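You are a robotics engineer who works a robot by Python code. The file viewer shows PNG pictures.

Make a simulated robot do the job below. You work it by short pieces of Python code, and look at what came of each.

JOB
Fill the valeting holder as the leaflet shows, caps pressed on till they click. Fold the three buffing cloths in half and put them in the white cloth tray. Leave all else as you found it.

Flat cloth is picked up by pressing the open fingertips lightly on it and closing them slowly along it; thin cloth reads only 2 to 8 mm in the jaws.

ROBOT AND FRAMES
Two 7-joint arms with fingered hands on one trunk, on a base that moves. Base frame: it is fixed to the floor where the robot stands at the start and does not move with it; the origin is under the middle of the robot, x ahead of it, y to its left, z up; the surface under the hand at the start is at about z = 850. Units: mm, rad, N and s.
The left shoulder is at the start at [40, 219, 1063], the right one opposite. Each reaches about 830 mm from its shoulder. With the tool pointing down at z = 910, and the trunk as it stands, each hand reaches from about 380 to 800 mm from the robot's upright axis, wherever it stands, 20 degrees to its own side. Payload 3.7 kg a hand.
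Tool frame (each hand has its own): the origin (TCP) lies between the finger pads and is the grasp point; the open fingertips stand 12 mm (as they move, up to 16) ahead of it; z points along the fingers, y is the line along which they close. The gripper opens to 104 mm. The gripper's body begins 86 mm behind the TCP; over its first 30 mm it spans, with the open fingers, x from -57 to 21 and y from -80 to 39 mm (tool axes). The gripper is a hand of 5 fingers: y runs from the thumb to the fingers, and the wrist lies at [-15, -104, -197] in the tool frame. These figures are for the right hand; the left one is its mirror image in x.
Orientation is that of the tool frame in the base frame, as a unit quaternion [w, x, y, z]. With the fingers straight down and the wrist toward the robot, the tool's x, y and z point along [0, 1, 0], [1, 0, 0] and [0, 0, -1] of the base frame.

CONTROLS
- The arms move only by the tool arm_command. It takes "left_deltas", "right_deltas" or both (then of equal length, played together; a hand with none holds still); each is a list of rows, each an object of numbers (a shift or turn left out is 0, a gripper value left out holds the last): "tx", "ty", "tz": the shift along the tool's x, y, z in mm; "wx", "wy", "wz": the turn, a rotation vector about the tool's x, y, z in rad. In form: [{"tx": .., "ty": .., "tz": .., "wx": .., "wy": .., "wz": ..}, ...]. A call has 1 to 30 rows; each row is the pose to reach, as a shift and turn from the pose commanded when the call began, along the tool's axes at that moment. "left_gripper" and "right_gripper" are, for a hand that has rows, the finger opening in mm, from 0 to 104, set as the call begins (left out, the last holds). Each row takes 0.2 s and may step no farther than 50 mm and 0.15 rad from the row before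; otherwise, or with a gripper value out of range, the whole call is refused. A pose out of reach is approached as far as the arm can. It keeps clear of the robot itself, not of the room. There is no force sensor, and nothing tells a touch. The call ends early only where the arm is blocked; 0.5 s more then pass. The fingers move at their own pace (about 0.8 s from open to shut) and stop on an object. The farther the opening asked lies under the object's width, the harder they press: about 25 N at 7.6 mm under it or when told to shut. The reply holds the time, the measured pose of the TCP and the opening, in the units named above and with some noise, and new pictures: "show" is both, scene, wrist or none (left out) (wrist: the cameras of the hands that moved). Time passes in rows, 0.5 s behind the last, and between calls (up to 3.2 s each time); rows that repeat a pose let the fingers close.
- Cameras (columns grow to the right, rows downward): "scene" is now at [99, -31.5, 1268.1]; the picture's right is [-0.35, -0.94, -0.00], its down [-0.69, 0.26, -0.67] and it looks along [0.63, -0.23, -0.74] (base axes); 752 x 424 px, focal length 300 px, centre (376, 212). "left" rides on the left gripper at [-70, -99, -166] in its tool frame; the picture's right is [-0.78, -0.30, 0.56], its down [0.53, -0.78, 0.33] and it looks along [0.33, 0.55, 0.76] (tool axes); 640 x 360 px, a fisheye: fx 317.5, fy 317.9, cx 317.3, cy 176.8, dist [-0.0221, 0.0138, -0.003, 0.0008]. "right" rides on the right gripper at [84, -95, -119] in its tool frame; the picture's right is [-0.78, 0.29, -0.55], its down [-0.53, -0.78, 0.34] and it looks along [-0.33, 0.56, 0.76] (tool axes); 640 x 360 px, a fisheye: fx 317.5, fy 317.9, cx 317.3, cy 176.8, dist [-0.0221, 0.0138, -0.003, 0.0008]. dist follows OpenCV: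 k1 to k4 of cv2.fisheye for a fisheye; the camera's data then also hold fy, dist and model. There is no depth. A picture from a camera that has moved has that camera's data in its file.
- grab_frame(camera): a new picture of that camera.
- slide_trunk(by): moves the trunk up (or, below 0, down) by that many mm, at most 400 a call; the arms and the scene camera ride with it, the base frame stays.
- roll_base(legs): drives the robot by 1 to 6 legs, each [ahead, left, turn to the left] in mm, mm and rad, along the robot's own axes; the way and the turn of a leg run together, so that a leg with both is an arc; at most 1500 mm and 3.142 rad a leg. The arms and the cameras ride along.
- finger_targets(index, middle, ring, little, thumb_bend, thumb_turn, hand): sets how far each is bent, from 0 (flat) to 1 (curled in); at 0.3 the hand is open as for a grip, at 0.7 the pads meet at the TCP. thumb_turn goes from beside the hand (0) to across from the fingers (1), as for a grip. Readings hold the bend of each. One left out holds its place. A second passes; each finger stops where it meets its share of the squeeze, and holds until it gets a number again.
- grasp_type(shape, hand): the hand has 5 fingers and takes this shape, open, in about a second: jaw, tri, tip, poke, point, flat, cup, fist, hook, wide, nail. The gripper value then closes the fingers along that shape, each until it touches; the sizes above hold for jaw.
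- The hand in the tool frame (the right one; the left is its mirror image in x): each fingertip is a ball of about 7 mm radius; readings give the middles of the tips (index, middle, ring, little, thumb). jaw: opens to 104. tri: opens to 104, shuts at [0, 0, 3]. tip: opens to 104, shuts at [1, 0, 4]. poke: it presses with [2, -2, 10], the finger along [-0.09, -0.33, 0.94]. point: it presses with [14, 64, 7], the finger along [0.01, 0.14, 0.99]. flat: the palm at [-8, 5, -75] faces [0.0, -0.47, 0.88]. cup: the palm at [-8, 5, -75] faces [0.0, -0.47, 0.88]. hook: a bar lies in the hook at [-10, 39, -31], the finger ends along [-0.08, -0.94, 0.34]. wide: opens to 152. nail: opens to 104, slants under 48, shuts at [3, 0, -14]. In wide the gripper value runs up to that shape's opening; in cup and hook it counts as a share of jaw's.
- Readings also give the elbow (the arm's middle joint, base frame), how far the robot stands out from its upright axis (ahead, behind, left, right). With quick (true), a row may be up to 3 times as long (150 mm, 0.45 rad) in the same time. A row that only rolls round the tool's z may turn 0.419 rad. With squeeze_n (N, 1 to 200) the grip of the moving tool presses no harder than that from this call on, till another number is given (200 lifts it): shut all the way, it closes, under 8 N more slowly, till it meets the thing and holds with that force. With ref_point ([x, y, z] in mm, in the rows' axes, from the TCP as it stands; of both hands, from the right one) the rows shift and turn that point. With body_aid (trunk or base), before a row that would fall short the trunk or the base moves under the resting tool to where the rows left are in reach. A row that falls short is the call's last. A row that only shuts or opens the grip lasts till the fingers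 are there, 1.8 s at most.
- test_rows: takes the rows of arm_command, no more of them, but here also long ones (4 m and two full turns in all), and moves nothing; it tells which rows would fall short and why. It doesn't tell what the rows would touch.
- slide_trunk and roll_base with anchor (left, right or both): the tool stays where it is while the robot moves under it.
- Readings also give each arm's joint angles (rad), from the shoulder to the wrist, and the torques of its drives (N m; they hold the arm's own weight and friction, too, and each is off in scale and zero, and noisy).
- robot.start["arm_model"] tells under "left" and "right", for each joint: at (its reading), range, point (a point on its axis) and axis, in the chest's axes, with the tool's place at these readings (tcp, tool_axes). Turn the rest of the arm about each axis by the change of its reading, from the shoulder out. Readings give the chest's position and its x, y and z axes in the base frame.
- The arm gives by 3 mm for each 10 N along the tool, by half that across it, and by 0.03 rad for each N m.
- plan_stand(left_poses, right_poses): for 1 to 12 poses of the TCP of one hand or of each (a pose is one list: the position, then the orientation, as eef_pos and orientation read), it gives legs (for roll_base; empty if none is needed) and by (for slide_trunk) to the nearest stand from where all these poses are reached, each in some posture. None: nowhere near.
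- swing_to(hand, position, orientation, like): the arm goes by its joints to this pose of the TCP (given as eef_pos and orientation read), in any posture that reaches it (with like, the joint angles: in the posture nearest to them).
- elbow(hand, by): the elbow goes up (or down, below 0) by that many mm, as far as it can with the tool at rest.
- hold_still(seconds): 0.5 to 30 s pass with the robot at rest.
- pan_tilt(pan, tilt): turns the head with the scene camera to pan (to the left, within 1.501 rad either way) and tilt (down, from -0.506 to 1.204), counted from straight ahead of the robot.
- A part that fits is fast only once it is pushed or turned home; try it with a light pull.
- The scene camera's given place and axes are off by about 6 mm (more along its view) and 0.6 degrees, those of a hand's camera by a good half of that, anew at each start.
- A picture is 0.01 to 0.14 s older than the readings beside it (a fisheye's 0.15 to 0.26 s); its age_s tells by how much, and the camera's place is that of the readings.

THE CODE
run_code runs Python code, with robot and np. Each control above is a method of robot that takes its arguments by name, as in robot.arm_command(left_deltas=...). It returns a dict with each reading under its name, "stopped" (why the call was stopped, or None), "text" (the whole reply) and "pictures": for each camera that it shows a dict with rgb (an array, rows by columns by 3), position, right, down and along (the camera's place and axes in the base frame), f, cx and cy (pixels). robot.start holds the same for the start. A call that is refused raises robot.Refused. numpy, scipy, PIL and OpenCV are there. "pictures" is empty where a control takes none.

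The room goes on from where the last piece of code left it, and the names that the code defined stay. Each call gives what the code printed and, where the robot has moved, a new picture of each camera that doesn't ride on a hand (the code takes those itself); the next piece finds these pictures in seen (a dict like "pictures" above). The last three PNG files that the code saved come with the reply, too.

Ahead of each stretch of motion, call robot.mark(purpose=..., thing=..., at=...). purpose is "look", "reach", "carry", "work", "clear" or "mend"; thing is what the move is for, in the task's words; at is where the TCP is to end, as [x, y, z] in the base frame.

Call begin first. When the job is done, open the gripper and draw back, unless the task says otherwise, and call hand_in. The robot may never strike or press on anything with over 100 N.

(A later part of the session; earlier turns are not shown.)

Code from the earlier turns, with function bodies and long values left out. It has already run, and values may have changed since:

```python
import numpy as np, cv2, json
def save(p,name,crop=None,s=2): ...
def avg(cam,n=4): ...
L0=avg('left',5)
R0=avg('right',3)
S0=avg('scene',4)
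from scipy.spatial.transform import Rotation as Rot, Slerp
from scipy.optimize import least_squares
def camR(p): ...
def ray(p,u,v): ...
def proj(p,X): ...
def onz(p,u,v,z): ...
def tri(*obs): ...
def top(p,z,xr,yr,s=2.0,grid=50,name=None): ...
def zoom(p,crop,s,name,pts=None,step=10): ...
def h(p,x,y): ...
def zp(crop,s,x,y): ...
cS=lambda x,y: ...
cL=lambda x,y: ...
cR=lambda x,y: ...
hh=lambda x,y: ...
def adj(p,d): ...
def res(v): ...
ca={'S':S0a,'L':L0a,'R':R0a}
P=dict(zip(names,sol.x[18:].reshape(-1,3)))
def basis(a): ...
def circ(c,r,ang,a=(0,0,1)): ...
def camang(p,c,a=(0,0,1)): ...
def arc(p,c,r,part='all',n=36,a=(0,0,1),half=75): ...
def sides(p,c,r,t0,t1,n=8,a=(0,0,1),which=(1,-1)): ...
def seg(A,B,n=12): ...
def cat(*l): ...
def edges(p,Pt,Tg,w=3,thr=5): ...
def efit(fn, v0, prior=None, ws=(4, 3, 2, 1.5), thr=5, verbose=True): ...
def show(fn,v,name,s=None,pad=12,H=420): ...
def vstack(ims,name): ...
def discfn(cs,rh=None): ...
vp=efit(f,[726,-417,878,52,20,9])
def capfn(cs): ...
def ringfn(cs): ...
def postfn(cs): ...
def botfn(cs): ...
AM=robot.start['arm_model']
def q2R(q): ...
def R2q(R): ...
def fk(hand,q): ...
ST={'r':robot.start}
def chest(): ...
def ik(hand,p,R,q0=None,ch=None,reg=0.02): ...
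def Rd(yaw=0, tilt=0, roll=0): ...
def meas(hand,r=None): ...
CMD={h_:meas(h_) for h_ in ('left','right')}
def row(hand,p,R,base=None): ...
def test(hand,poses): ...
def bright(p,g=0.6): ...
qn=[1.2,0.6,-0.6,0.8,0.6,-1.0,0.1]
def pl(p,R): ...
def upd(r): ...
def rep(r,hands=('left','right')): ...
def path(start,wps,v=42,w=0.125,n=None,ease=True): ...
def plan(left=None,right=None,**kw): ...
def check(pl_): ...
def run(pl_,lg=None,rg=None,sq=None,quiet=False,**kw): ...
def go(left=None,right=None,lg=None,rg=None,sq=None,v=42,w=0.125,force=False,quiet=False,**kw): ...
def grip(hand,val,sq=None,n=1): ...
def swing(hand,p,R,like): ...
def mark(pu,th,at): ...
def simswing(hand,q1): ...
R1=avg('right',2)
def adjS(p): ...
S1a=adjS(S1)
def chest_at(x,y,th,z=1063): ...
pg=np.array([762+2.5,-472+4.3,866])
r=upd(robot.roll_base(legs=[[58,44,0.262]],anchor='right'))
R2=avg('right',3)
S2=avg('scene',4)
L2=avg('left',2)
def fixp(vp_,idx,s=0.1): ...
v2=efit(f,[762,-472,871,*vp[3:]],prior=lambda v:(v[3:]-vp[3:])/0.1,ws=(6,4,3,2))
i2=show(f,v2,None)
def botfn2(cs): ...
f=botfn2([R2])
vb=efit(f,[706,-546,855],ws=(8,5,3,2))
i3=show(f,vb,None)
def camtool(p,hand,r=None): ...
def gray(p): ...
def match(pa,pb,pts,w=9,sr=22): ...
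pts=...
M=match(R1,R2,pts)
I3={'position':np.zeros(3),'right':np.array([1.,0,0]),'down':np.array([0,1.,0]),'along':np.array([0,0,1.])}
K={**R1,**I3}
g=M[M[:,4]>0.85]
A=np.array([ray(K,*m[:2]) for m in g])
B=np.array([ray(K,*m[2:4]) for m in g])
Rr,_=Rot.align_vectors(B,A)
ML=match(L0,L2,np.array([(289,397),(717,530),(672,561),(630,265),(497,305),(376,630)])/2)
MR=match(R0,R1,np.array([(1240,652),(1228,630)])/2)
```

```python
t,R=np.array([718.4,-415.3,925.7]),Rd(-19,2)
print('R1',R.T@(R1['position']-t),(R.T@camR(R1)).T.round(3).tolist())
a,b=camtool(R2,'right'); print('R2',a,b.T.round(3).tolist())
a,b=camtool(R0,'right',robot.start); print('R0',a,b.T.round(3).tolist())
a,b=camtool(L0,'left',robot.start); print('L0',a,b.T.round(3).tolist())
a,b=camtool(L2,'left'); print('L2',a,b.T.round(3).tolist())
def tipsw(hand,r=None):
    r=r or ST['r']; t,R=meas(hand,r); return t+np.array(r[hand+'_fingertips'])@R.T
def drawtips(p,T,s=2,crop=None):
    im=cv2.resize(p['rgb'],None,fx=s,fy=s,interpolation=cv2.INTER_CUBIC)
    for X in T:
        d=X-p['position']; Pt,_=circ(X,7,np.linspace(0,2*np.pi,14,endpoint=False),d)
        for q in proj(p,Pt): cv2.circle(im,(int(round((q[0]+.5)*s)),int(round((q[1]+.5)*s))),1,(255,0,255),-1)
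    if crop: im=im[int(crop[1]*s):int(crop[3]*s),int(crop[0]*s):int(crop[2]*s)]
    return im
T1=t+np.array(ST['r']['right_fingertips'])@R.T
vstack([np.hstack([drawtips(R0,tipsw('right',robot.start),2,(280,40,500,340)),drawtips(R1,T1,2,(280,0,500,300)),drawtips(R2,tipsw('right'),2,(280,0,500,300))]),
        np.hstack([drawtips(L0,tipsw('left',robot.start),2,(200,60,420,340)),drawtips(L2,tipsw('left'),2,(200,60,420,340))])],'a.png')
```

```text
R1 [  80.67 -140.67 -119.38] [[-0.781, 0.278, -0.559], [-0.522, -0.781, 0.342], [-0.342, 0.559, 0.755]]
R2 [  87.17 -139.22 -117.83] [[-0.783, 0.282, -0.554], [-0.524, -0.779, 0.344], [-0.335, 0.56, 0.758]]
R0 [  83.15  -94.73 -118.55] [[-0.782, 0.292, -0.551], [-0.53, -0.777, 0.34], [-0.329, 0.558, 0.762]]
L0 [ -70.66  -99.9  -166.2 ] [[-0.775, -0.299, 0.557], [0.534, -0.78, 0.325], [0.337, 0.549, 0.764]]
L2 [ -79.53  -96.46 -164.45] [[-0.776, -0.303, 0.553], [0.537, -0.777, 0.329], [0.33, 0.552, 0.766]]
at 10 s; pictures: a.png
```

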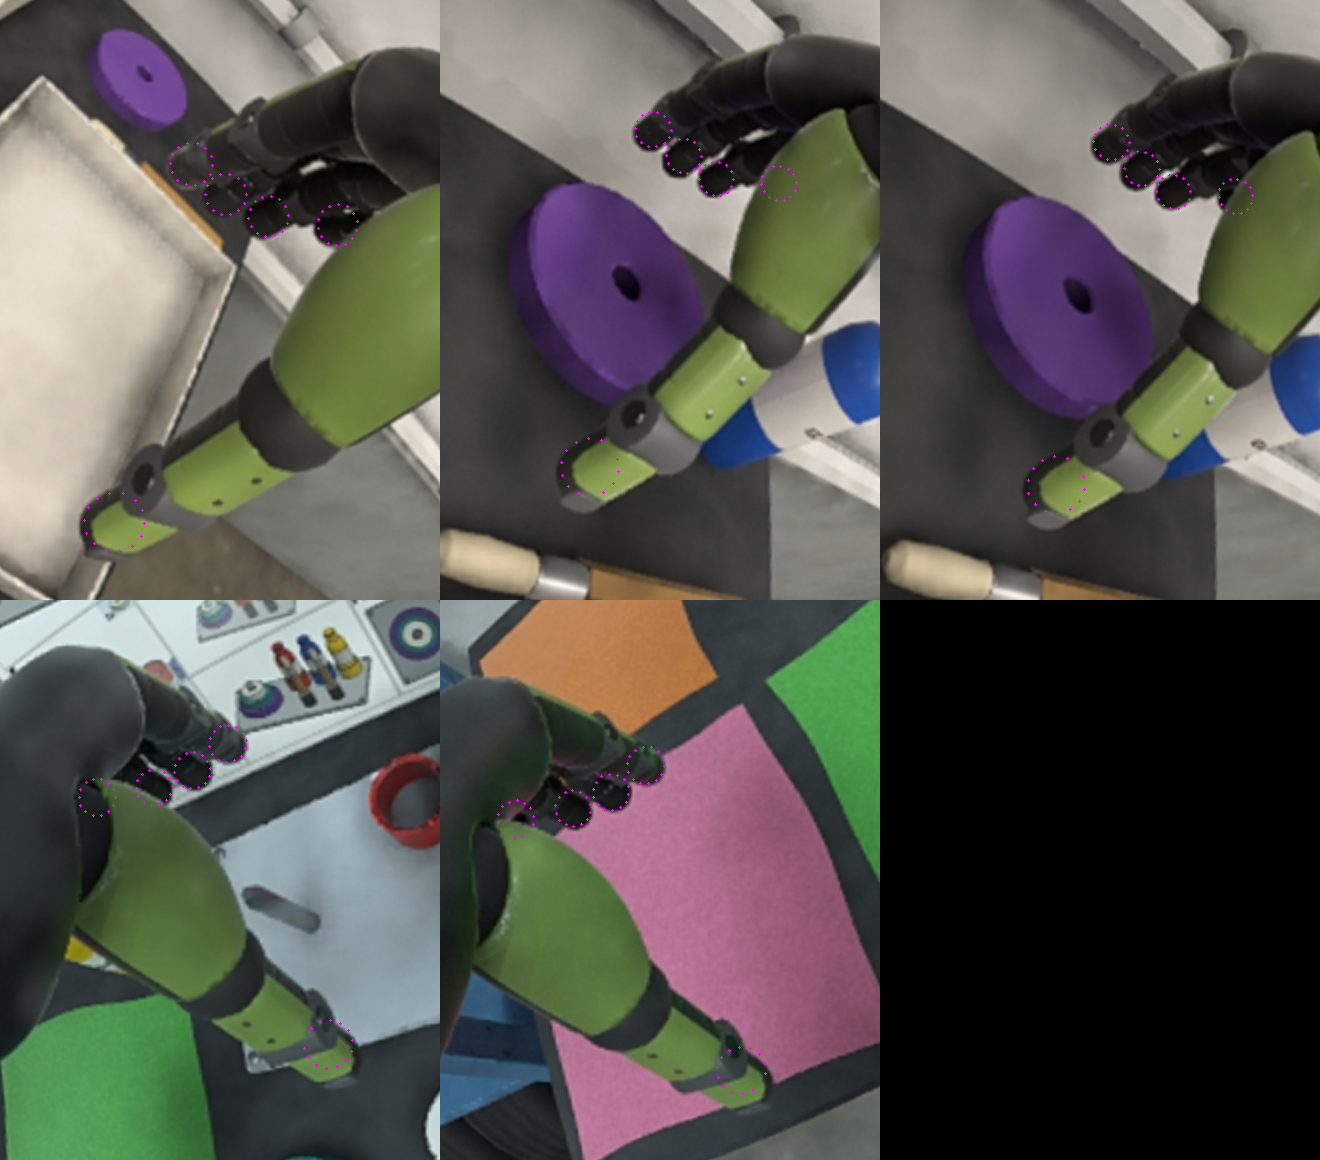

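```python
print('leafBR',tri((R0,*cR(1432,322)),(R1,*hh(154,470))))
print('scrBR',tri((R0,*cR(1356,378)),(R1,*hh(108,643))))
print('trayBL',tri((R0,*hh(603,157)),(R1,*hh(385,599))))
print('trayBR',tri((R0,*hh(797,346)),(R1,*hh(924,682))))
print('S0/R1 leafBR',tri((S0,*hh(785,291)),(R1,*hh(154,470))))
def discfn2(cs):
    def fn(v):
        x,y,zt,r,hgt,rh,ax,ay=v; a=np.array([ax,ay,1.]); a/=np.linalg.norm(a); c=np.array([x,y,zt]); o=[]
        for p in cs:
            o.append((p,*cat(arc(p,c,r,n=60,a=a),arc(p,c,rh,n=16,a=a),arc(p,c-hgt*a,r,'near',half=60,a=a))))
        return o
    return fn
ims=[]
for p in (R1,R2):
    f=discfn2([p]); v=efit(f,[762,-476,865,*vp[3:],0,0],prior=lambda v:np.r_[(v[3]-vp[3])/0.01,(v[4:6]-vp[4:])/1,v[6:]/0.01],ws=(4,3,2,1.5)); print(v,np.degrees(v[6:])); ims.append(show(f,v,None,H=600))
vstack([np.hstack(ims)],'a.png')
```

```text
leafBR (array([ 642.01, -261.26,  843.49]), [2.2, 2.2])
scrBR (array([ 590.62, -255.4 ,  854.24]), [1.1, 1.1])
trayBL (array([ 616.12, -328.79,  878.25]), [0.8, 0.8])
trayBR (array([ 577.74, -553.98,  883.55]), [3.3, 3.3])
S0/R1 leafBR (array([ 637.1 , -265.52,  857.17]), [4.9, 4.9])
  n 84 / 94 inl 75 med px 0.19
[ 764.14 -474.14  869.46   55.11   15.86    8.39   -0.01    0.02] [-0.53  1.06]
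  n 88 / 94 inl 79 med px 0.18
[ 762.64 -477.1   863.96   55.11   16.07    8.41    0.      0.  ] [0.   0.17]
at 10 s; pictures: a.png
```

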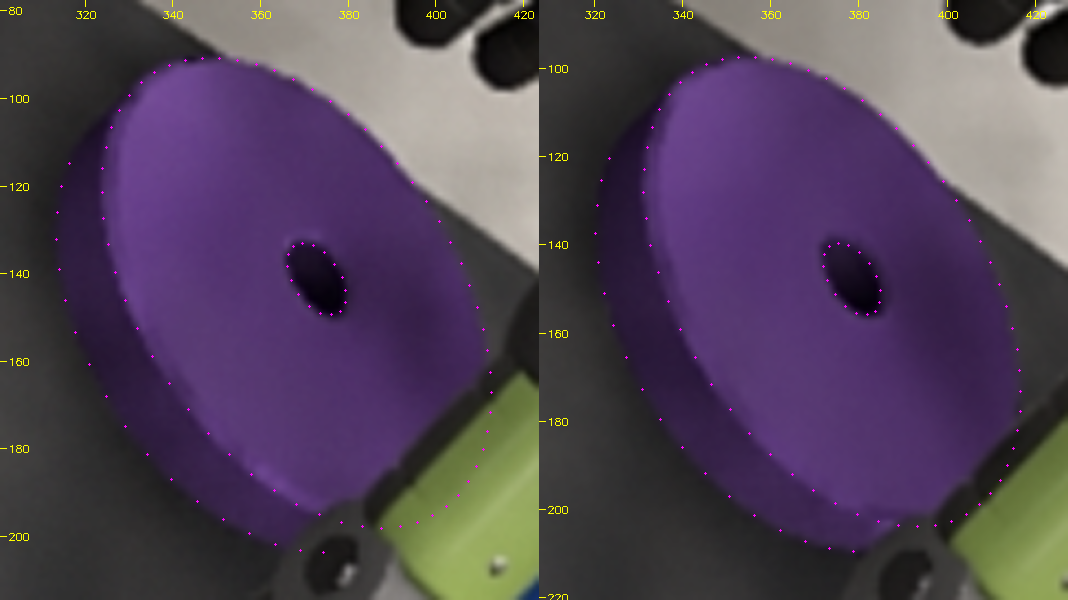

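```python
Rg=Rd(-30,0); pg=np.array([762.6,-477,858])+5*Rg[:,0]
mark('reach','purple disc',pg)
r=go(right=[((750,-455,910),Rd(-27,0.5)),(pg+[0,0,28],Rg)])
R3=avg('right',3)
f=discfn2([R3]); v3=efit(f,[762.6,-477,864,*vp[3:],0,0],prior=lambda v:np.r_[(v[3]-vp[3])/0.01,(v[4:6]-vp[4:])/1,v[6:]/0.01],ws=(8,5,3,2,1.5)); print(v3,np.degrees(v3[6:]))
show(f,v3,'a.png',H=500); vstack([drawtips(R3,tipsw('right'))],'b.png'); print(camtool(R3,'right')[0])
```

```text
t=11.8 stop=None
 right [765.2, -472.4, 886.2] err [0.1, 0.3, 0.2] rot [-0.1, -0.1, -0.2] grip 129.5 q [1.26, 0.96, -0.56, 0.64, 0.66, -1.21, 0.28] chest z 1062.4
  n 78 / 94 inl 70 med px 0.22
[ 764.28 -476.87  866.82   55.11   16.25    8.57    0.      0.01] [0.15 0.72]
[  81.54 -141.72 -118.63]
at 12 s; pictures: scene, a.png, b.png
```

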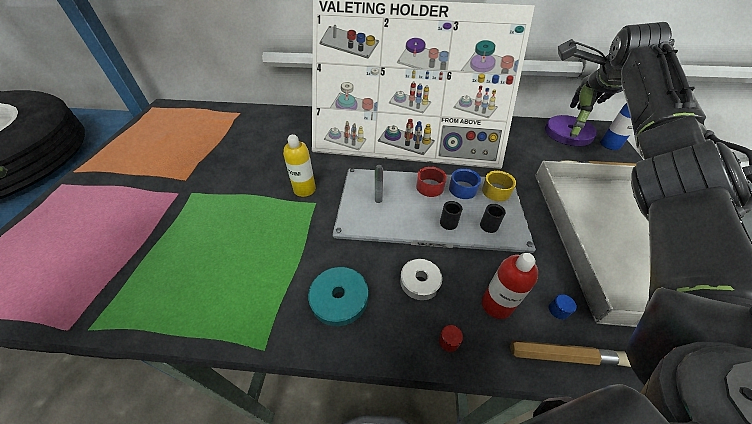

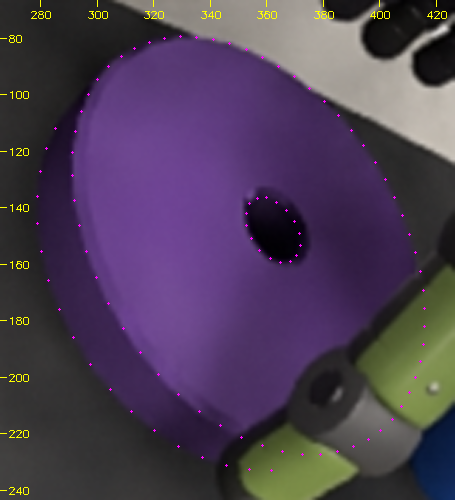

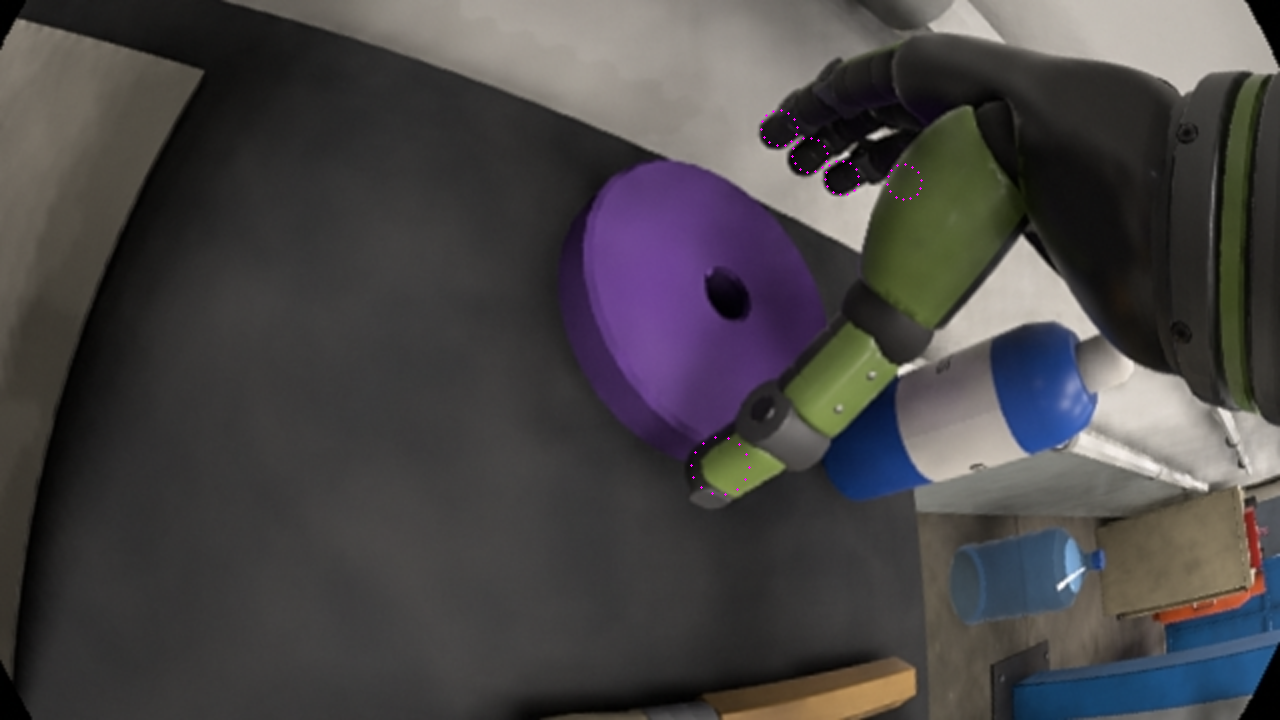

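```python
pg=np.array([763.8,-477,858.5])+5*Rg[:,0]
r=go(right=[(pg,Rg)],v=15)
r=grip('right',98,sq=18); print(r['right_fingertips'],r['right_bend'])
R4=avg('right',2); vstack([drawtips(R4,tipsw('right'))],'b.png')
```

```text
t=12.8 stop=None
 right [766.8, -472.0, 859.0] err [0.5, 0.7, 0.5] rot [-0.1, -0.1, -0.2] grip 129.5 q [1.2, 0.95, -0.55, 0.63, 0.68, -1.16, 0.29] chest z 1062.4
t=13.9 stop=None
 right [768.2, -472.1, 862.1] err [1.9, 0.6, 3.6] rot [-0.1, -0.5, 0.0] grip 104.7 q [1.21, 0.95, -0.55, 0.63, 0.67, -1.15, 0.29] chest z 1062.5
[[6.8, 61.4, 0.3], [-9.9, 60.8, 2.6], [-28.0, 56.6, -0.1], [-43.1, 55.0, -15.8], [-0.6, -64.1, 0.3]] [0.27, 0.29, 0.33, 0.33, 0.22, 0.97]
at 14 s; pictures: scene, b.png
```

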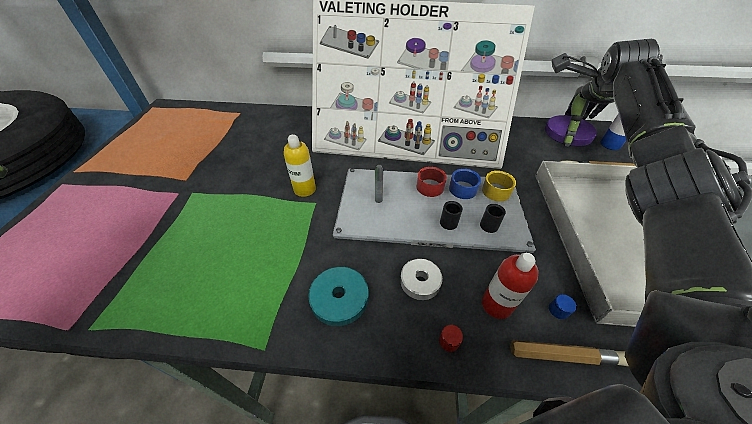

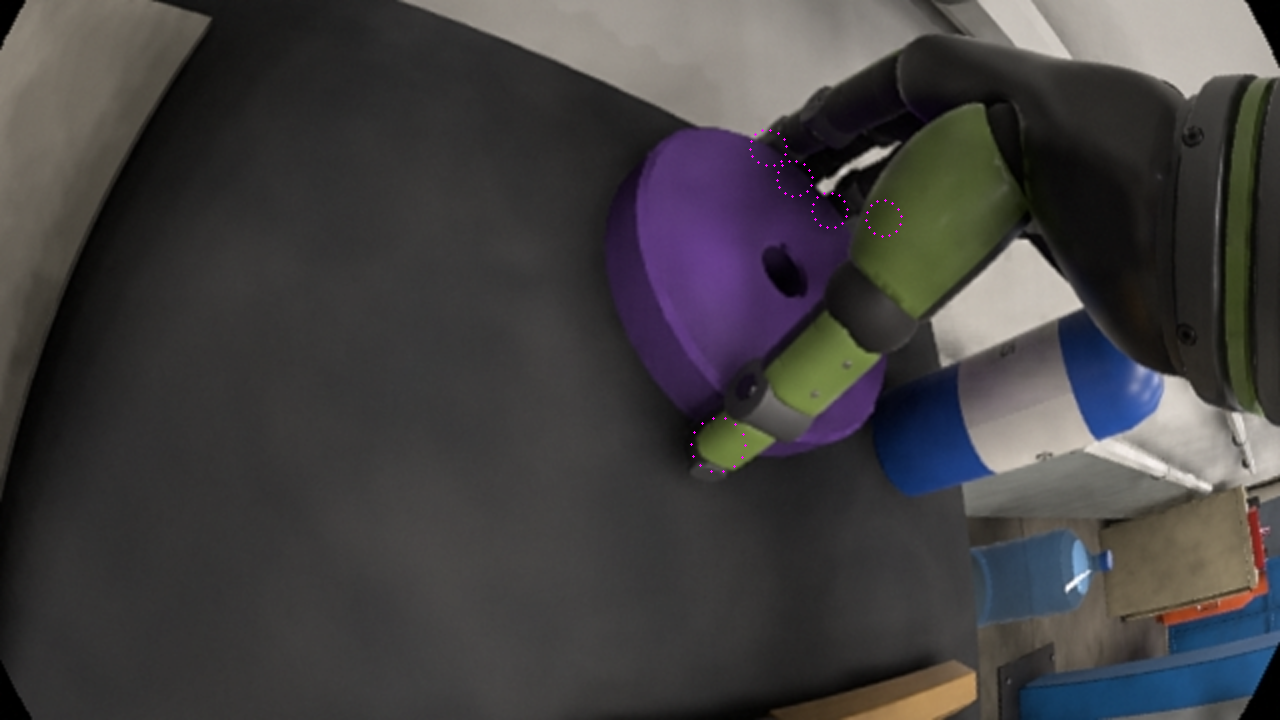

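```python
def jac(hand,q):
    p,R,_=fk(hand,q); J=np.zeros((6,7))
    for i in range(7):
        d=np.array(q,float); d[i]+=1e-5; p2,R2_,_=fk(hand,d); J[:3,i]=(p2-p)/1e-5; J[3:,i]=200*Rot.from_matrix(R2_@R.T).as_rotvec()/1e-5
    return p,R,J
def track(hand,poses,q=None,ch=None):
    c,C=ch if ch is not None else chest(); q=np.array(ST['r'][hand+'_joint angles'] if q is None else q,float); out=[]; rg=np.array(AM[hand]['range'])
    for p,R in poses:
        pl=C.T@(np.asarray(p,float)-c); Rl=C.T@R
        for _ in range(5):
            a,b,J=jac(hand,q); e=np.r_[pl-a,200*Rot.from_matrix(Rl@b.T).as_rotvec()]
            dq=J.T@np.linalg.solve(J@J.T+25*np.eye(6),e); q=np.clip(q+np.clip(dq,-.3,.3),rg[:,0]+.03,rg[:,1]-.03)
        a,b,pts=fk(hand,q); out.append((q.copy(),c+C@pts[3],c+C@pts[5],np.linalg.norm(pl-a)))
    return out
c0=(np.array([0.8,-2.2,1062.3]),np.eye(3))
o=track('left',path(meas('left',robot.start),[((430,300,1060),Rd(-25,0))]),robot.start['left_joint angles'],c0); print(o[-1])
o=track('right',path(((600,-400,1030),Rd(-18,5)),[((690,-408,975),Rd(-19,3)),((718,-415,925),Rd(-19,2))]),[1.34,0.8,-0.6,1.42,0.75,-1.7,0.5],c0); print(o[-1])
def pred(hand,wps,every=2,**kw):
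    ps=path(CMD[hand],wps); o=track(hand,ps,**kw)
    for i in list(range(0,len(o)-1,every))+[len(o)-1]: print('  ',ps[i][0].round(),'q',o[i][0].round(2),'elbow',o[i][1].round(),'wrist',o[i][2].round(),'e %.1f'%o[i][3])
    return o
p0=CMD['right'][0]
for yaw in (10,30):
    o=pred('right',[(p0+[-4,2,30],Rg),((670,-415,945),Rd(-22)),((570,-270,985),Rd(-5)),((553,6,975),Rd(yaw)),((553,6,875),Rd(yaw))],every=3); print()
```

```text
(array([ 1.49,  1.17, -0.76,  1.91,  1.6 , -1.66,  0.29]), array([ 176.74,  506.12, 1065.17]), array([ 341.74,  357.77, 1257.29]), np.float64(6.086365736638088e-12))
(array([ 1.45,  0.48, -0.7 ,  0.57,  0.64, -1.21,  0.25]), array([ 326.59, -354.84, 1043.96]), array([ 607.84, -392.92, 1118.48]), np.float64(4.506244905388829e-08))
   [ 764. -472.  881.] q [ 1.25  0.95 -0.55  0.62  0.67 -1.19  0.27] elbow [ 392. -344. 1020.] wrist [ 666. -432. 1079.] e 0.0
   [ 688. -429.  937.] q [ 0.94  1.24 -0.42  1.29  0.9  -1.45  0.46] elbow [ 319. -410. 1014.] wrist [ 586. -401. 1135.] e 0.0
   [ 612. -354.  970.] q [ 0.69  1.52 -0.32  1.74  1.2  -1.44  0.66] elbow [ 254. -447. 1060.] wrist [ 507. -344. 1168.] e 0.0
   [ 569. -260.  985.] q [ 0.75  1.43 -0.26  2.02  1.22 -1.61  0.75] elbow [ 272. -439. 1042.] wrist [ 463. -266. 1182.] e 0.0
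   [ 559. -127.  983.] q [ 1.07  0.98 -0.48  2.13  1.02 -1.96  0.92] elbow [ 376. -354.  991.] wrist [ 455. -145. 1181.] e 0.0
   [554. -12. 979.] q [ 1.27  0.71 -0.77  2.08  0.94 -1.98  1.07] elbow [ 431. -275. 1002.] wrist [ 452.  -40. 1176.] e 2.5
   [553.   6. 931.] q [ 1.16  0.71 -0.83  2.11  0.86 -1.88  1.07] elbow [ 423. -277.  977.] wrist [ 453.  -27. 1129.] e 0.0
   [553.   6. 875.] q [ 1.04  0.75 -0.89  2.13  0.75 -1.77  1.09] elbow [ 407. -290.  951.] wrist [ 453.  -27. 1072.] e 0.0

   [ 764. -472.  881.] q [ 1.25  0.95 -0.55  0.62  0.67 -1.19  0.27] elbow [ 392. -344. 1020.] wrist [ 666. -432. 1079.] e 0.0
   [ 688. -429.  937.] q [ 0.94  1.24 -0.42  1.29  0.9  -1.45  0.46] elbow [ 319. -410. 1014.] wrist [ 586. -401. 1135.] e 0.0
   [ 612. -354.  970.] q [ 0.69  1.52 -0.32  1.74  1.2  -1.44  0.66] elbow [ 254. -447. 1060.] wrist [ 507. -344. 1168.] e 0.0
   [ 569. -260.  985.] q [ 0.75  1.44 -0.26  2.02  1.23 -1.6   0.74] elbow [ 270. -440. 1044.] wrist [ 463. -268. 1182.] e 0.0
   [ 559. -127.  983.] q [ 1.04  1.02 -0.45  2.12  1.1  -1.86  0.78] elbow [ 367. -365.  992.] wrist [ 458. -160. 1181.] e 0.0
   [554. -12. 979.] q [ 1.17  0.73 -0.63  2.07  1.02 -1.88  0.76] elbow [ 422. -284.  982.] wrist [ 464.  -67. 1176.] e 0.0
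   [553.   6. 931.] q [ 1.05  0.73 -0.66  2.09  0.97 -1.74  0.67] elbow [ 410. -288.  955.] wrist [ 470.  -59. 1129.] e 0.0
   [553.   6. 875.] q [ 0.9   0.77 -0.7   2.11  0.87 -1.61  0.67] elbow [ 389. -302.  929.] wrist [ 470.  -59. 1072.] e 0.0
at 14 s; pictures: none, as the robot has not moved
```

```python
def Rh(hand,phi,pitch=0):
    # horizontal hand, index side up
    z=np.array([np.cos(np.radians(phi)),np.sin(np.radians(phi)),0]); x=np.array([0,0,1. if hand=='right' else -1.])
    return np.stack([x,np.cross(z,x),z],1)
QN={'right':[1.0,0.9,-0.7,1.6,0.9,-1.3,0.6],'left':[1.0,0.9,-0.7,1.6,0.9,-1.3,0.6]}
tasks=[('right','post',(553,6,875),Rd(10)),('right','postH',(553,6,975),Rd(10)),('left','teal',(366,81,862),Rd(-30)),('left','white',(383,-43,862),Rd(-35)),('left','post',(553,6,975),Rd(-20)),
 ('right','redb',(337,-147,930),Rd(45,10)),('left','redb',(337,-147,930),Rd(-45,15)),('left','rring',(580,-98,980),Rd(-25,15)),('right','blueb',(705,-547,930),Rd(-25,25)),('right','bring',(569,-160,980),Rd(0,25)),
 ('left','yelb',(605,149,930),Rd(-10,15)),('left','yring',(558,-223,1060),Rd(-25,15)),('left','rcap',(292,-65,865),Rd(-45)),('left','bcap',(321,-233,865),Rd(-50)),('right','bcap',(321,-233,865),Rd(20)),('right','ycap',(223,-452,865),Rd(-30)),
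 ('left','brush1',(255,-225,862),Rd(-10)),('left','tubeL',(487,-111,950),Rh('left',-70)),('right','brush2',(622,-470,862),Rd(-10)),('right','tubeR',(475,-180,950),Rh('right',45))]
for st in [(0,0,0,1163),(-20,-30,-0.12,1163),(-30,-40,-0.18,1133)]:
    print(st); ch=chest_at(*st)
    for hand,n,p,R in tasks:
        q,e,el=ik(hand,p,R,QN[hand],ch=ch,reg=0.05); rg=np.array(AM[hand]['range']); m=np.minimum(q-rg[:,0],rg[:,1]-q)
        print('  %5s %7s e%.0f margin %.2f(j%d)'%(hand,n,e,m.min(),m.argmin()+1),q,el.round())
```

```text
(0, 0, 0, 1163)
  right    post e0 margin 0.59(j6) [ 1.03  0.25 -1.13  1.55  0.51 -1.42  0.92] [ 311. -277. 1012.]
  right   postH e0 margin 0.43(j6) [ 1.24  0.25 -1.1   1.59  0.69 -1.58  0.92] [ 337. -277. 1071.]
   left    teal e0 margin 0.17(j4) [ 0.69  0.72 -1.05  2.34  0.55 -1.44  0.78] [206. 417. 976.]
   left   white e0 margin 0.44(j4) [ 0.84  0.33 -1.22  2.08  0.49 -1.51  0.82] [273. 305. 965.]
   left    post e0 margin 0.56(j6) [ 1.27  0.32 -1.14  1.61  0.82 -1.45  0.77] [ 335.  305. 1081.]
  right    redb e10 margin 0.03(j4) [ 1.27  1.32 -1.53  2.48  0.96 -0.73  0.55] [ 132. -520. 1137.]
   left    redb e0 margin 0.37(j4) [ 0.93  0.1  -1.34  2.14  0.31 -1.48  0.92] [297. 235. 978.]
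   left   rring e0 margin 0.51(j2) [ 1.19  0.1  -1.13  1.49  0.51 -1.25  0.79] [ 337.  236. 1054.]
  right   blueb e0 margin 0.79(j4) [ 1.04  0.79 -0.74  0.83  0.53 -0.62  0.55] [ 249. -432. 1060.]
  right   bring e0 margin 0.49(j4) [ 0.87  0.68 -0.86  2.02  0.25 -1.36  0.97] [ 243. -405. 1009.]
   left    yelb e0 margin 0.78(j4) [ 0.92  0.61 -0.88  1.73  0.51 -1.17  0.71] [ 261.  391. 1010.]
   left   yring e0 margin 0.15(j2) [ 1.48 -0.25 -1.22  1.13  0.63 -1.27  0.9 ] [ 341.  124. 1143.]
   left    rcap e0 margin 0.24(j4) [ 0.79  0.27 -1.33  2.27  0.43 -1.6   0.85] [264. 288. 949.]
   left    bcap e0 margin 0.20(j2) [ 0.91 -0.2  -1.38  1.66  0.46 -1.44  0.77] [284. 137. 979.]
  right    bcap e9 margin 0.03(j4) [ 1.4   1.45 -1.9   2.48  0.63 -0.86  1.01] [  95. -529. 1149.]
  right    ycap e0 margin 0.03(j4) [ 1.16  2.15 -1.85  2.48  0.41 -0.76  1.44] [-108. -493. 1222.]
   left  brush1 e11 margin 0.03(j2) [ 0.84 -0.37 -1.57  1.72  0.22 -1.93  1.54] [254.  87. 971.]
   left   tubeL e0 margin 0.13(j2) [-0.02 -0.27 -0.38  1.82  0.45 -0.42  0.89] [ 52. 128. 860.]
  right  brush2 e0 margin 1.00(j6) [ 0.94  0.86 -0.73  1.04  0.94 -1.01  0.2 ] [ 224. -448. 1048.]
  right   tubeR e0 margin 0.33(j2) [-0.24 -0.07  0.15  2.17  0.71 -0.47  0.88] [ -16. -198.  852.]
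(-20, -30, -0.12, 1163)
  right    post e0 margin 0.38(j2) [ 1.11 -0.02 -1.18  1.24  0.52 -1.31  0.84] [ 280. -261. 1029.]
  right   postH e0 margin 0.38(j2) [ 1.3  -0.02 -1.14  1.29  0.68 -1.46  0.84] [ 301. -263. 1087.]
   left    teal e0 margin 0.12(j4) [ 0.6   0.97 -0.93  2.39  0.61 -1.31  0.8 ] [ 193.  421. 1010.]
   left   white e0 margin 0.34(j4) [ 0.78  0.53 -1.1   2.17  0.52 -1.48  0.81] [266. 305. 968.]
   left    post e0 margin 0.54(j6) [ 1.2   0.53 -1.03  1.69  0.83 -1.47  0.73] [ 328.  298. 1071.]
  right    redb e0 margin 0.13(j4) [ 0.76  0.88 -0.91  2.38  0.92 -1.13  0.39] [ 120. -503. 1019.]
   left    redb e0 margin 0.26(j4) [ 0.83  0.29 -1.19  2.26  0.3  -1.51  0.85] [286. 228. 960.]
   left   rring e0 margin 0.72(j2) [ 1.16  0.32 -1.06  1.6   0.54 -1.26  0.77] [ 338.  234. 1049.]
  right   blueb e0 margin 0.46(j4) [ 1.24  0.47 -0.87  0.49  0.53 -0.52  0.5 ] [ 254. -412. 1082.]
  right   bring e0 margin 0.70(j6) [ 0.99  0.43 -0.98  1.81  0.22 -1.31  0.94] [ 229. -397. 1011.]
   left    yelb e0 margin 0.75(j4) [ 0.84  0.82 -0.78  1.77  0.58 -1.11  0.69] [ 249.  384. 1022.]
   left   yring e0 margin 0.37(j2) [ 1.41 -0.03 -1.13  1.31  0.58 -1.36  0.87] [ 353.  120. 1120.]
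   left    rcap e0 margin 0.14(j4) [ 0.72  0.48 -1.21  2.37  0.44 -1.59  0.83] [257. 289. 950.]
   left    bcap e0 margin 0.40(j2) [ 0.92  0.   -1.32  1.81  0.48 -1.47  0.81] [296. 135. 975.]
  right    bcap e0 margin 0.11(j4) [ 0.59  1.04 -0.92  2.4   0.67 -1.24  0.74] [  68. -526. 1025.]
  right    ycap e2 margin 0.03(j4) [ 0.95  1.82 -1.55  2.48  0.45 -0.96  1.55] [ -92. -554. 1200.]
   left  brush1 e0 margin 0.03(j6) [ 1.02 -0.23 -1.6   1.82  0.41 -1.98  1.74] [ 291.   62. 1003.]
   left   tubeL e0 margin 0.23(j2) [-0.01 -0.17 -0.24  1.9   0.51 -0.45  0.92] [ 53. 123. 851.]
  right  brush2 e0 margin 0.78(j4) [ 1.11  0.57 -0.81  0.81  0.86 -0.99  0.16] [ 225. -437. 1053.]
  right   tubeR e0 margin 0.26(j2) [-0.11 -0.14 -0.03  2.04  0.56 -0.46  0.91] [ -16. -205.  850.]
(-30, -40, -0.18, 1133)
  right    post e0 margin 0.25(j2) [ 1.18 -0.15 -1.16  1.11  0.56 -1.3   0.77] [ 267. -249. 1023.]
  right   postH e0 margin 0.26(j2) [ 1.4  -0.15 -1.15  1.12  0.75 -1.42  0.78] [ 284. -252. 1089.]
   left    teal e0 margin 0.07(j4) [ 0.63  1.1  -0.86  2.44  0.73 -1.31  0.84] [ 199.  424. 1013.]
   left   white e0 margin 0.28(j4) [ 0.82  0.62 -1.02  2.24  0.61 -1.53  0.83] [278. 303. 958.]
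   left    post e0 margin 0.44(j6) [ 1.18  0.58 -0.88  1.72  0.84 -1.57  0.67] [ 330.  284. 1040.]
  right    redb e0 margin 0.20(j4) [ 0.89  0.74 -0.92  2.32  1.   -1.23  0.37] [ 129. -495.  990.]
   left    redb e0 margin 0.19(j4) [ 0.91  0.36 -1.12  2.32  0.41 -1.58  0.89] [305. 220. 953.]
   left   rring e0 margin 0.69(j6) [ 1.18  0.41 -0.99  1.65  0.59 -1.32  0.75] [ 343.  229. 1030.]
  right   blueb e3 margin 0.10(j4) [ 1.4   0.23 -0.63  0.13  0.44 -0.43  0.25] [ 263. -377. 1097.]
  right   bring e0 margin 0.70(j6) [ 1.12  0.33 -1.04  1.71  0.29 -1.31  0.94] [ 229. -396. 1010.]
   left    yelb e0 margin 0.72(j4) [ 0.86  0.92 -0.73  1.79  0.66 -1.14  0.68] [ 252.  383. 1012.]
   left   yring e0 margin 0.46(j2) [ 1.46  0.06 -1.1   1.35  0.63 -1.41  0.86] [ 360.  116. 1107.]
   left    rcap e0 margin 0.07(j4) [ 0.78  0.55 -1.13  2.45  0.55 -1.65  0.88] [275. 283. 941.]
   left    bcap e0 margin 0.46(j6) [ 0.96  0.07 -1.25  1.9   0.54 -1.55  0.82] [309. 127. 957.]
  right    bcap e0 margin 0.15(j4) [ 0.73  0.89 -0.93  2.36  0.76 -1.36  0.7 ] [  75. -521.  986.]
  right    ycap e5 margin 0.03(j4) [ 1.15  1.71 -1.53  2.48  0.67 -1.1   1.39] [-108. -568. 1145.]
   left  brush1 e0 margin 0.03(j6) [ 1.21 -0.17 -1.61  1.91  0.63 -1.98  1.89] [ 320.   48. 1024.]
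   left   tubeL e0 margin 0.24(j2) [ 0.01 -0.16 -0.16  2.01  0.44 -0.55  1.03] [ 62. 113. 821.]
  right  brush2 e0 margin 0.64(j4) [ 1.22  0.42 -0.83  0.67  0.85 -1.01  0.11] [ 226. -426. 1046.]
  right   tubeR e0 margin 0.21(j2) [-0.02 -0.19 -0.1   2.04  0.42 -0.55  1.01] [  -6. -203.  822.]
at 14 s; pictures: none, as the robot has not moved
```

```python
def trunk(by,**kw):
    r=upd(robot.slide_trunk(by=by,**kw)); 
    for h_ in ('left','right'):
        if kw.get('anchor') not in (h_,'both'): CMD[h_]=(CMD[h_][0]+[0,0,by],CMD[h_][1])
    rep(r); return r
mark('carry','purple disc',(555,6,872))
p0=CMD['right'][0]
r=go(right=[(p0+[-3,2,22],Rg),((700,-430,893),Rd(-24))],v=30)
print(r['right_fingertips'])
assert r['right_grip_width']>100.5
r=trunk(100)
o=pred('right',[((610,-320,990),Rd(-12)),((560,-150,985),Rd(5)),((553,11,972),Rd(15)),((553,11,875),Rd(15))],every=3)
r=go(right=[((610,-320,990),Rd(-12)),((560,-150,985),Rd(5)),((553,11,972),Rd(15))])
print(r['right_fingertips'],r['right_elbow'])
R5=avg('right',3); S5=avg('scene',3); vstack([drawtips(R5,tipsw('right'))],'b.png'); save(S5,'a.png',crop=(280,60,560,280),s=4)
```

```text
t=15.4 stop=None
 right [700.1, -429.2, 893.8] err [0.1, 0.8, 0.8] rot [-0.1, -0.3, -0.2] grip 104.8 q [0.85, 1.22, -0.43, 1.27, 0.88, -1.35, 0.51] chest z 1062.5
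[[7.0, 61.1, 2.3], [-11.5, 58.7, 2.7], [-27.2, 54.9, 0.1], [-43.1, 55.0, -15.8], [-0.3, -65.7, -0.1]]
t=17.2 stop=None
 left [388.7, 451.6, 1160.6] err [0.0, 0.6, -0.5] rot [0.0, 0.0, 0.0] grip 103.7 q [1.69, 1.24, -1.01, 1.92, 1.67, -1.56, 0.29]
 right [700.2, -429.1, 992.5] err [0.2, 0.9, -0.5] rot [0.1, -0.1, -0.2] grip 105.0 q [0.87, 1.23, -0.47, 1.26, 0.9, -1.33, 0.52] chest z 1163.1
   [ 683. -415.  993.] q [ 0.78  1.3  -0.45  1.38  0.96 -1.32  0.56] elbow [ 300. -421. 1110.] wrist [ 581. -389. 1190.] e 0.0
   [ 614. -329.  990.] q [ 0.5   1.57 -0.43  1.84  1.13 -1.18  0.83] elbow [ 247. -450. 1166.] wrist [ 509. -320. 1187.] e 0.0
   [ 575. -227.  988.] q [ 0.54  1.45 -0.41  2.11  1.05 -1.34  0.91] elbow [ 265. -442. 1135.] wrist [ 470. -238. 1185.] e 0.0
   [ 558. -114.  984.] q [ 0.76  1.06 -0.53  2.21  0.88 -1.65  0.91] elbow [ 337. -380. 1058.] wrist [ 456. -141. 1181.] e 0.0
   [553.   6. 975.] q [ 0.93  0.7  -0.76  2.14  0.71 -1.79  0.95] elbow [ 400. -282. 1026.] wrist [ 455.  -33. 1172.] e 0.0
   [553.  11. 895.] q [ 0.76  0.72 -0.84  2.1   0.55 -1.59  0.95] elbow [ 372. -294.  994.] wrist [ 456.  -31. 1092.] e 0.0
   [553.  11. 875.] q [ 0.73  0.73 -0.86  2.08  0.51 -1.54  0.96] elbow [ 366. -297.  988.] wrist [ 456.  -31. 1072.] e 0.0
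t=20.9 stop=None
 right [552.8, 12.3, 972.1] err [-0.2, 1.3, 0.1] rot [-0.2, 0.1, -0.0] grip 103.5 q [0.95, 0.69, -0.78, 2.13, 0.72, -1.78, 0.95] chest z 1162.7
[[6.1, 61.1, 2.2], [-10.8, 58.0, 3.9], [-28.0, 56.7, 1.1], [-43.1, 55.0, -15.8], [0.1, -61.9, 0.5]] [401.8, -280.0, 1027.2]
at 21 s; pictures: scene, b.png, a.png
```

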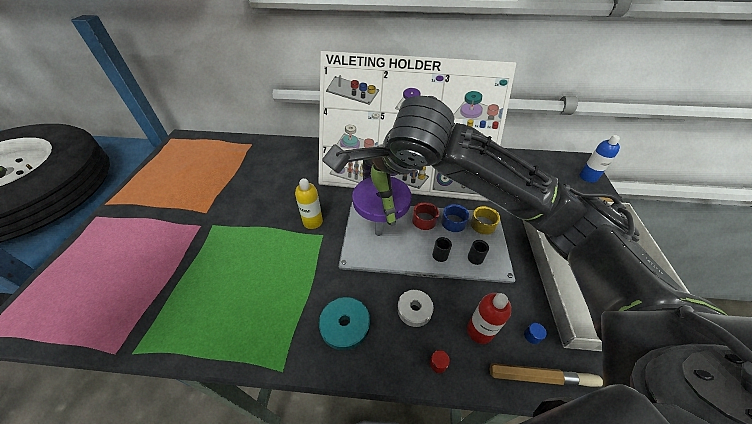

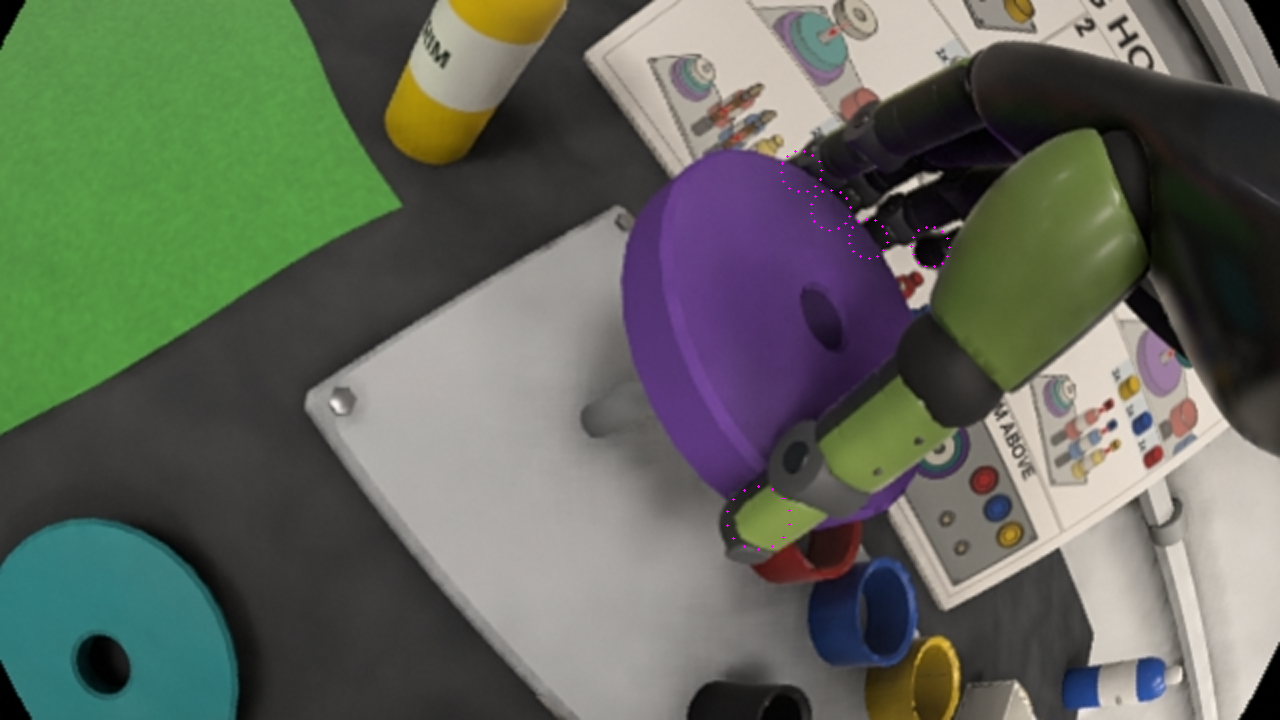

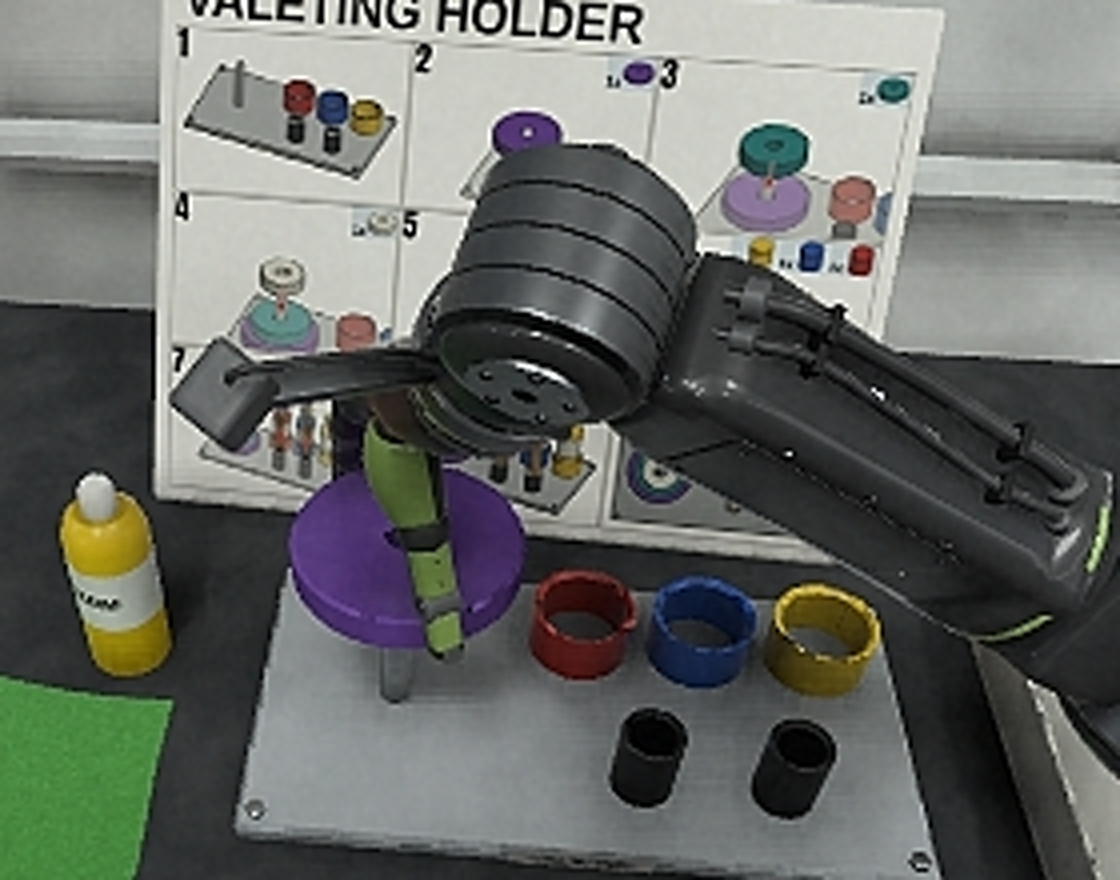

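```python
HM=dict(post=np.array([553.2,6.1]),rp=7.1,zp=867.8,ringR=np.array([579.8,-98.0]),ringB=np.array([568.7,-160.3]),ringY=np.array([557.6,-222.7]),ro=27.2,ri=23.3,hr=29.5,
        tubeL=np.array([486.9,-111.2]),tubeR=np.array([474.7,-179.9]),to=15.5,ti=11.2,ht=37.4,c=np.array([536.3,-89.5]),yaw=np.array(-0.1775),hl=169.,hw=90.,th=10.)
def plate_pts(H):
    u=np.array([np.sin(H['yaw']),-np.cos(H['yaw']),0]); v=np.array([np.cos(H['yaw']),np.sin(H['yaw']),0]); c=np.r_[H['c'],H['zp']]
    return [c+a*H['hl']*u+b*H['hw']*v for a,b in ((-1,-1),(1,-1),(1,1),(-1,1))],c
def holder_parts(p,H,parts):
    l=[]; zp_=H['zp']
    for n in parts:
        if n.startswith('ring'):
            c=np.r_[H[n],zp_+H['hr']]; l+=[arc(p,c,H['ro'],'far',n=20,half=85),arc(p,c-[0,0,H['hr']],H['ro'],'near',n=24,half=75),sides(p,c,H['ro'],-H['hr']+4,-4,n=4)]
        elif n.startswith('low'):
            c=np.r_[H['ring'+n[3]],zp_+H['hr']]; l+=[arc(p,c-[0,0,H['hr']],H['ro'],'near',n=24,half=75),sides(p,c,H['ro'],-H['hr']+4,-4,n=4)]
        elif n.startswith('tube'):
            c=np.r_[H[n],zp_+H['ht']]; l+=[arc(p,c,H['to'],'far',n=16,half=85),arc(p,c,H['ti'],n=12),arc(p,c-[0,0,H['ht']],H['to'],'near',n=16,half=75),sides(p,c,H['to'],-H['ht']+4,-4,n=5)]
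        elif n.startswith('post'):
            a,b=(4,66) if n=='post' else map(float,n[4:].split('-')); c=np.r_[H['post'],zp_]; l+=[sides(p,c,H['rp'],a,b,n=12)]
            if a<5: l+=[arc(p,c,H['rp'],'near',n=14,half=60)]
        elif n=='plate':
            Q,c=plate_pts(H)
            for i in range(4):
                A,B=Q[i],Q[(i+1)%4]; m=(A+B)/2; nrm=(m-c)/np.linalg.norm(m-c)
                key=(id(p['rgb']),i)
                if key not in PSIDE: PSIDE[key]=(p['position']-m)@nrm>0
                dz=np.array([0,0,-H['th']]) if PSIDE[key] else np.zeros(3)
                l.append(seg(A+dz,B+dz,n=22 if i%2==0 else 14))
    return cat(*l)
PSIDE={}
ALL=['ringR','ringB','ringY','tubeL','tubeR','post','plate']
def colmask(p,kinds):
    hsv=cv2.cvtColor(p['rgb'],cv2.COLOR_RGB2HSV); Hh,Ss,Vv=[hsv[...,i].astype(int) for i in range(3)]; m=np.zeros(Hh.shape,bool)
    for k in kinds:
        if k=='purple': m|=(Hh>125)&(Hh<150)&(Ss>90)
        if k=='teal': m|=(Hh>82)&(Hh<98)&(Ss>110)
        if k=='thumb': m|=(Hh>30)&(Hh<55)&(Ss>80)
    return m
def setmask(p,kinds=(),polys=(),dil=3):
    m=colmask(p,kinds).astype(np.uint8); m=cv2.morphologyEx(m,cv2.MORPH_OPEN,np.ones((2,2),np.uint8))
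    for pg_ in polys: cv2.fillPoly(m,[np.array(pg_,np.int32)],1)
    p['mask']=cv2.dilate(m,np.ones((2*dil+1,2*dil+1),np.uint8))>0
_edges=edges if '_edges' not in globals() else _edges
def edges(p,Pt,Tg,w=3,thr=5):
    e,nn,ok=_edges(p,Pt,Tg,w,thr)
    if p.get('mask') is not None:
        uv=np.round(proj(p,Pt)).astype(int); H_,W_=p['mask'].shape
        ok=ok&~p['mask'][np.clip(uv[:,1],0,H_-1),np.clip(uv[:,0],0,W_-1)]
    return e,nn,ok
def prep(p):
    _edges(p,np.array([[500,0,850.]]),np.array([[1,0,0.]])); return p
def adjc(p,d,c=(540,-90,880)):
    # rotation about the scene point c, then shift
    q=dict(p); Rm=Rot.from_rotvec(d[3:6]).as_matrix(); c=np.asarray(c,float); C=Rm@camR(p)
    q['position']=c+Rm@(p['position']-c)+d[:3]; q['right'],q['down'],q['along']=C[:,0],C[:,1],C[:,2]; return q
def locate(p,parts,d0=None,ws=(8,5,3,2,1.5),srot=0.008,H=None,c=(540,-90,880)):
    H=H or HM; prep(p)
    f=lambda v:(lambda q:[(q,*holder_parts(q,H,parts))])(adjc(p,v,c))
    v=efit(f,np.zeros(6) if d0 is None else d0,prior=lambda v:np.r_[v[:3]/15,v[3:]/srot],ws=ws,thr=6)
    print('  cam corr',v[:3].round(1),np.degrees(v[3:]).round(2)); return adjc(p,v,c),v,show(f,v,None,H=500)
def pnp0(p,pairs):
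    so=least_squares(lambda v:np.r_[np.concatenate([proj(adjc(p,v),X)-np.array(uv) for X,uv in pairs]),v[:3]/10,v[3:]/0.006],np.zeros(6),x_scale=[1,1,1,.003,.003,.003]); return so.x
setmask(R5,('purple','thumb'),[np.array([(720,480),(900,330),(1010,390),(830,530),(740,570)])/2])
d0=pnp0(R5,[(P['scrFL'],hh(342,401)),(P['scrBL'],hh(623,220)),(P['postB'],hh(599,417)),(P['ringB'],hh(888,611)),(P['ringY'],hh(932,683))]); print(d0)
R5a,d5,i1=locate(R5,['ringB','ringY','lowR','tubeL','post4-30','plate'],d0,ws=(4,3,2,1.5))
S5b=adjS(S5); setmask(S5b,('purple','thumb')); S5a,e5,i2=locate(S5b,ALL)
S2b=adjS(S2); S2a,e2,i3=locate(S2b,ALL)
vstack([i1,i2,i3],'a.png')
```

```text
[-2.2  -5.12  7.89 -0.    0.   -0.01]
  n 106 / 221 inl 87 med px 0.21
  cam corr [-1.2 -4.7  6.6] [-0.5   0.42 -0.85]
  n 234 / 269 inl 217 med px 0.23
  cam corr [-1.9  0.9  1.1] [-0.15  0.62 -0.24]
  n 264 / 269 inl 239 med px 0.20
  cam corr [-1.6  0.9  1.9] [ 0.21  0.06 -0.02]
at 21 s; pictures: a.png
```

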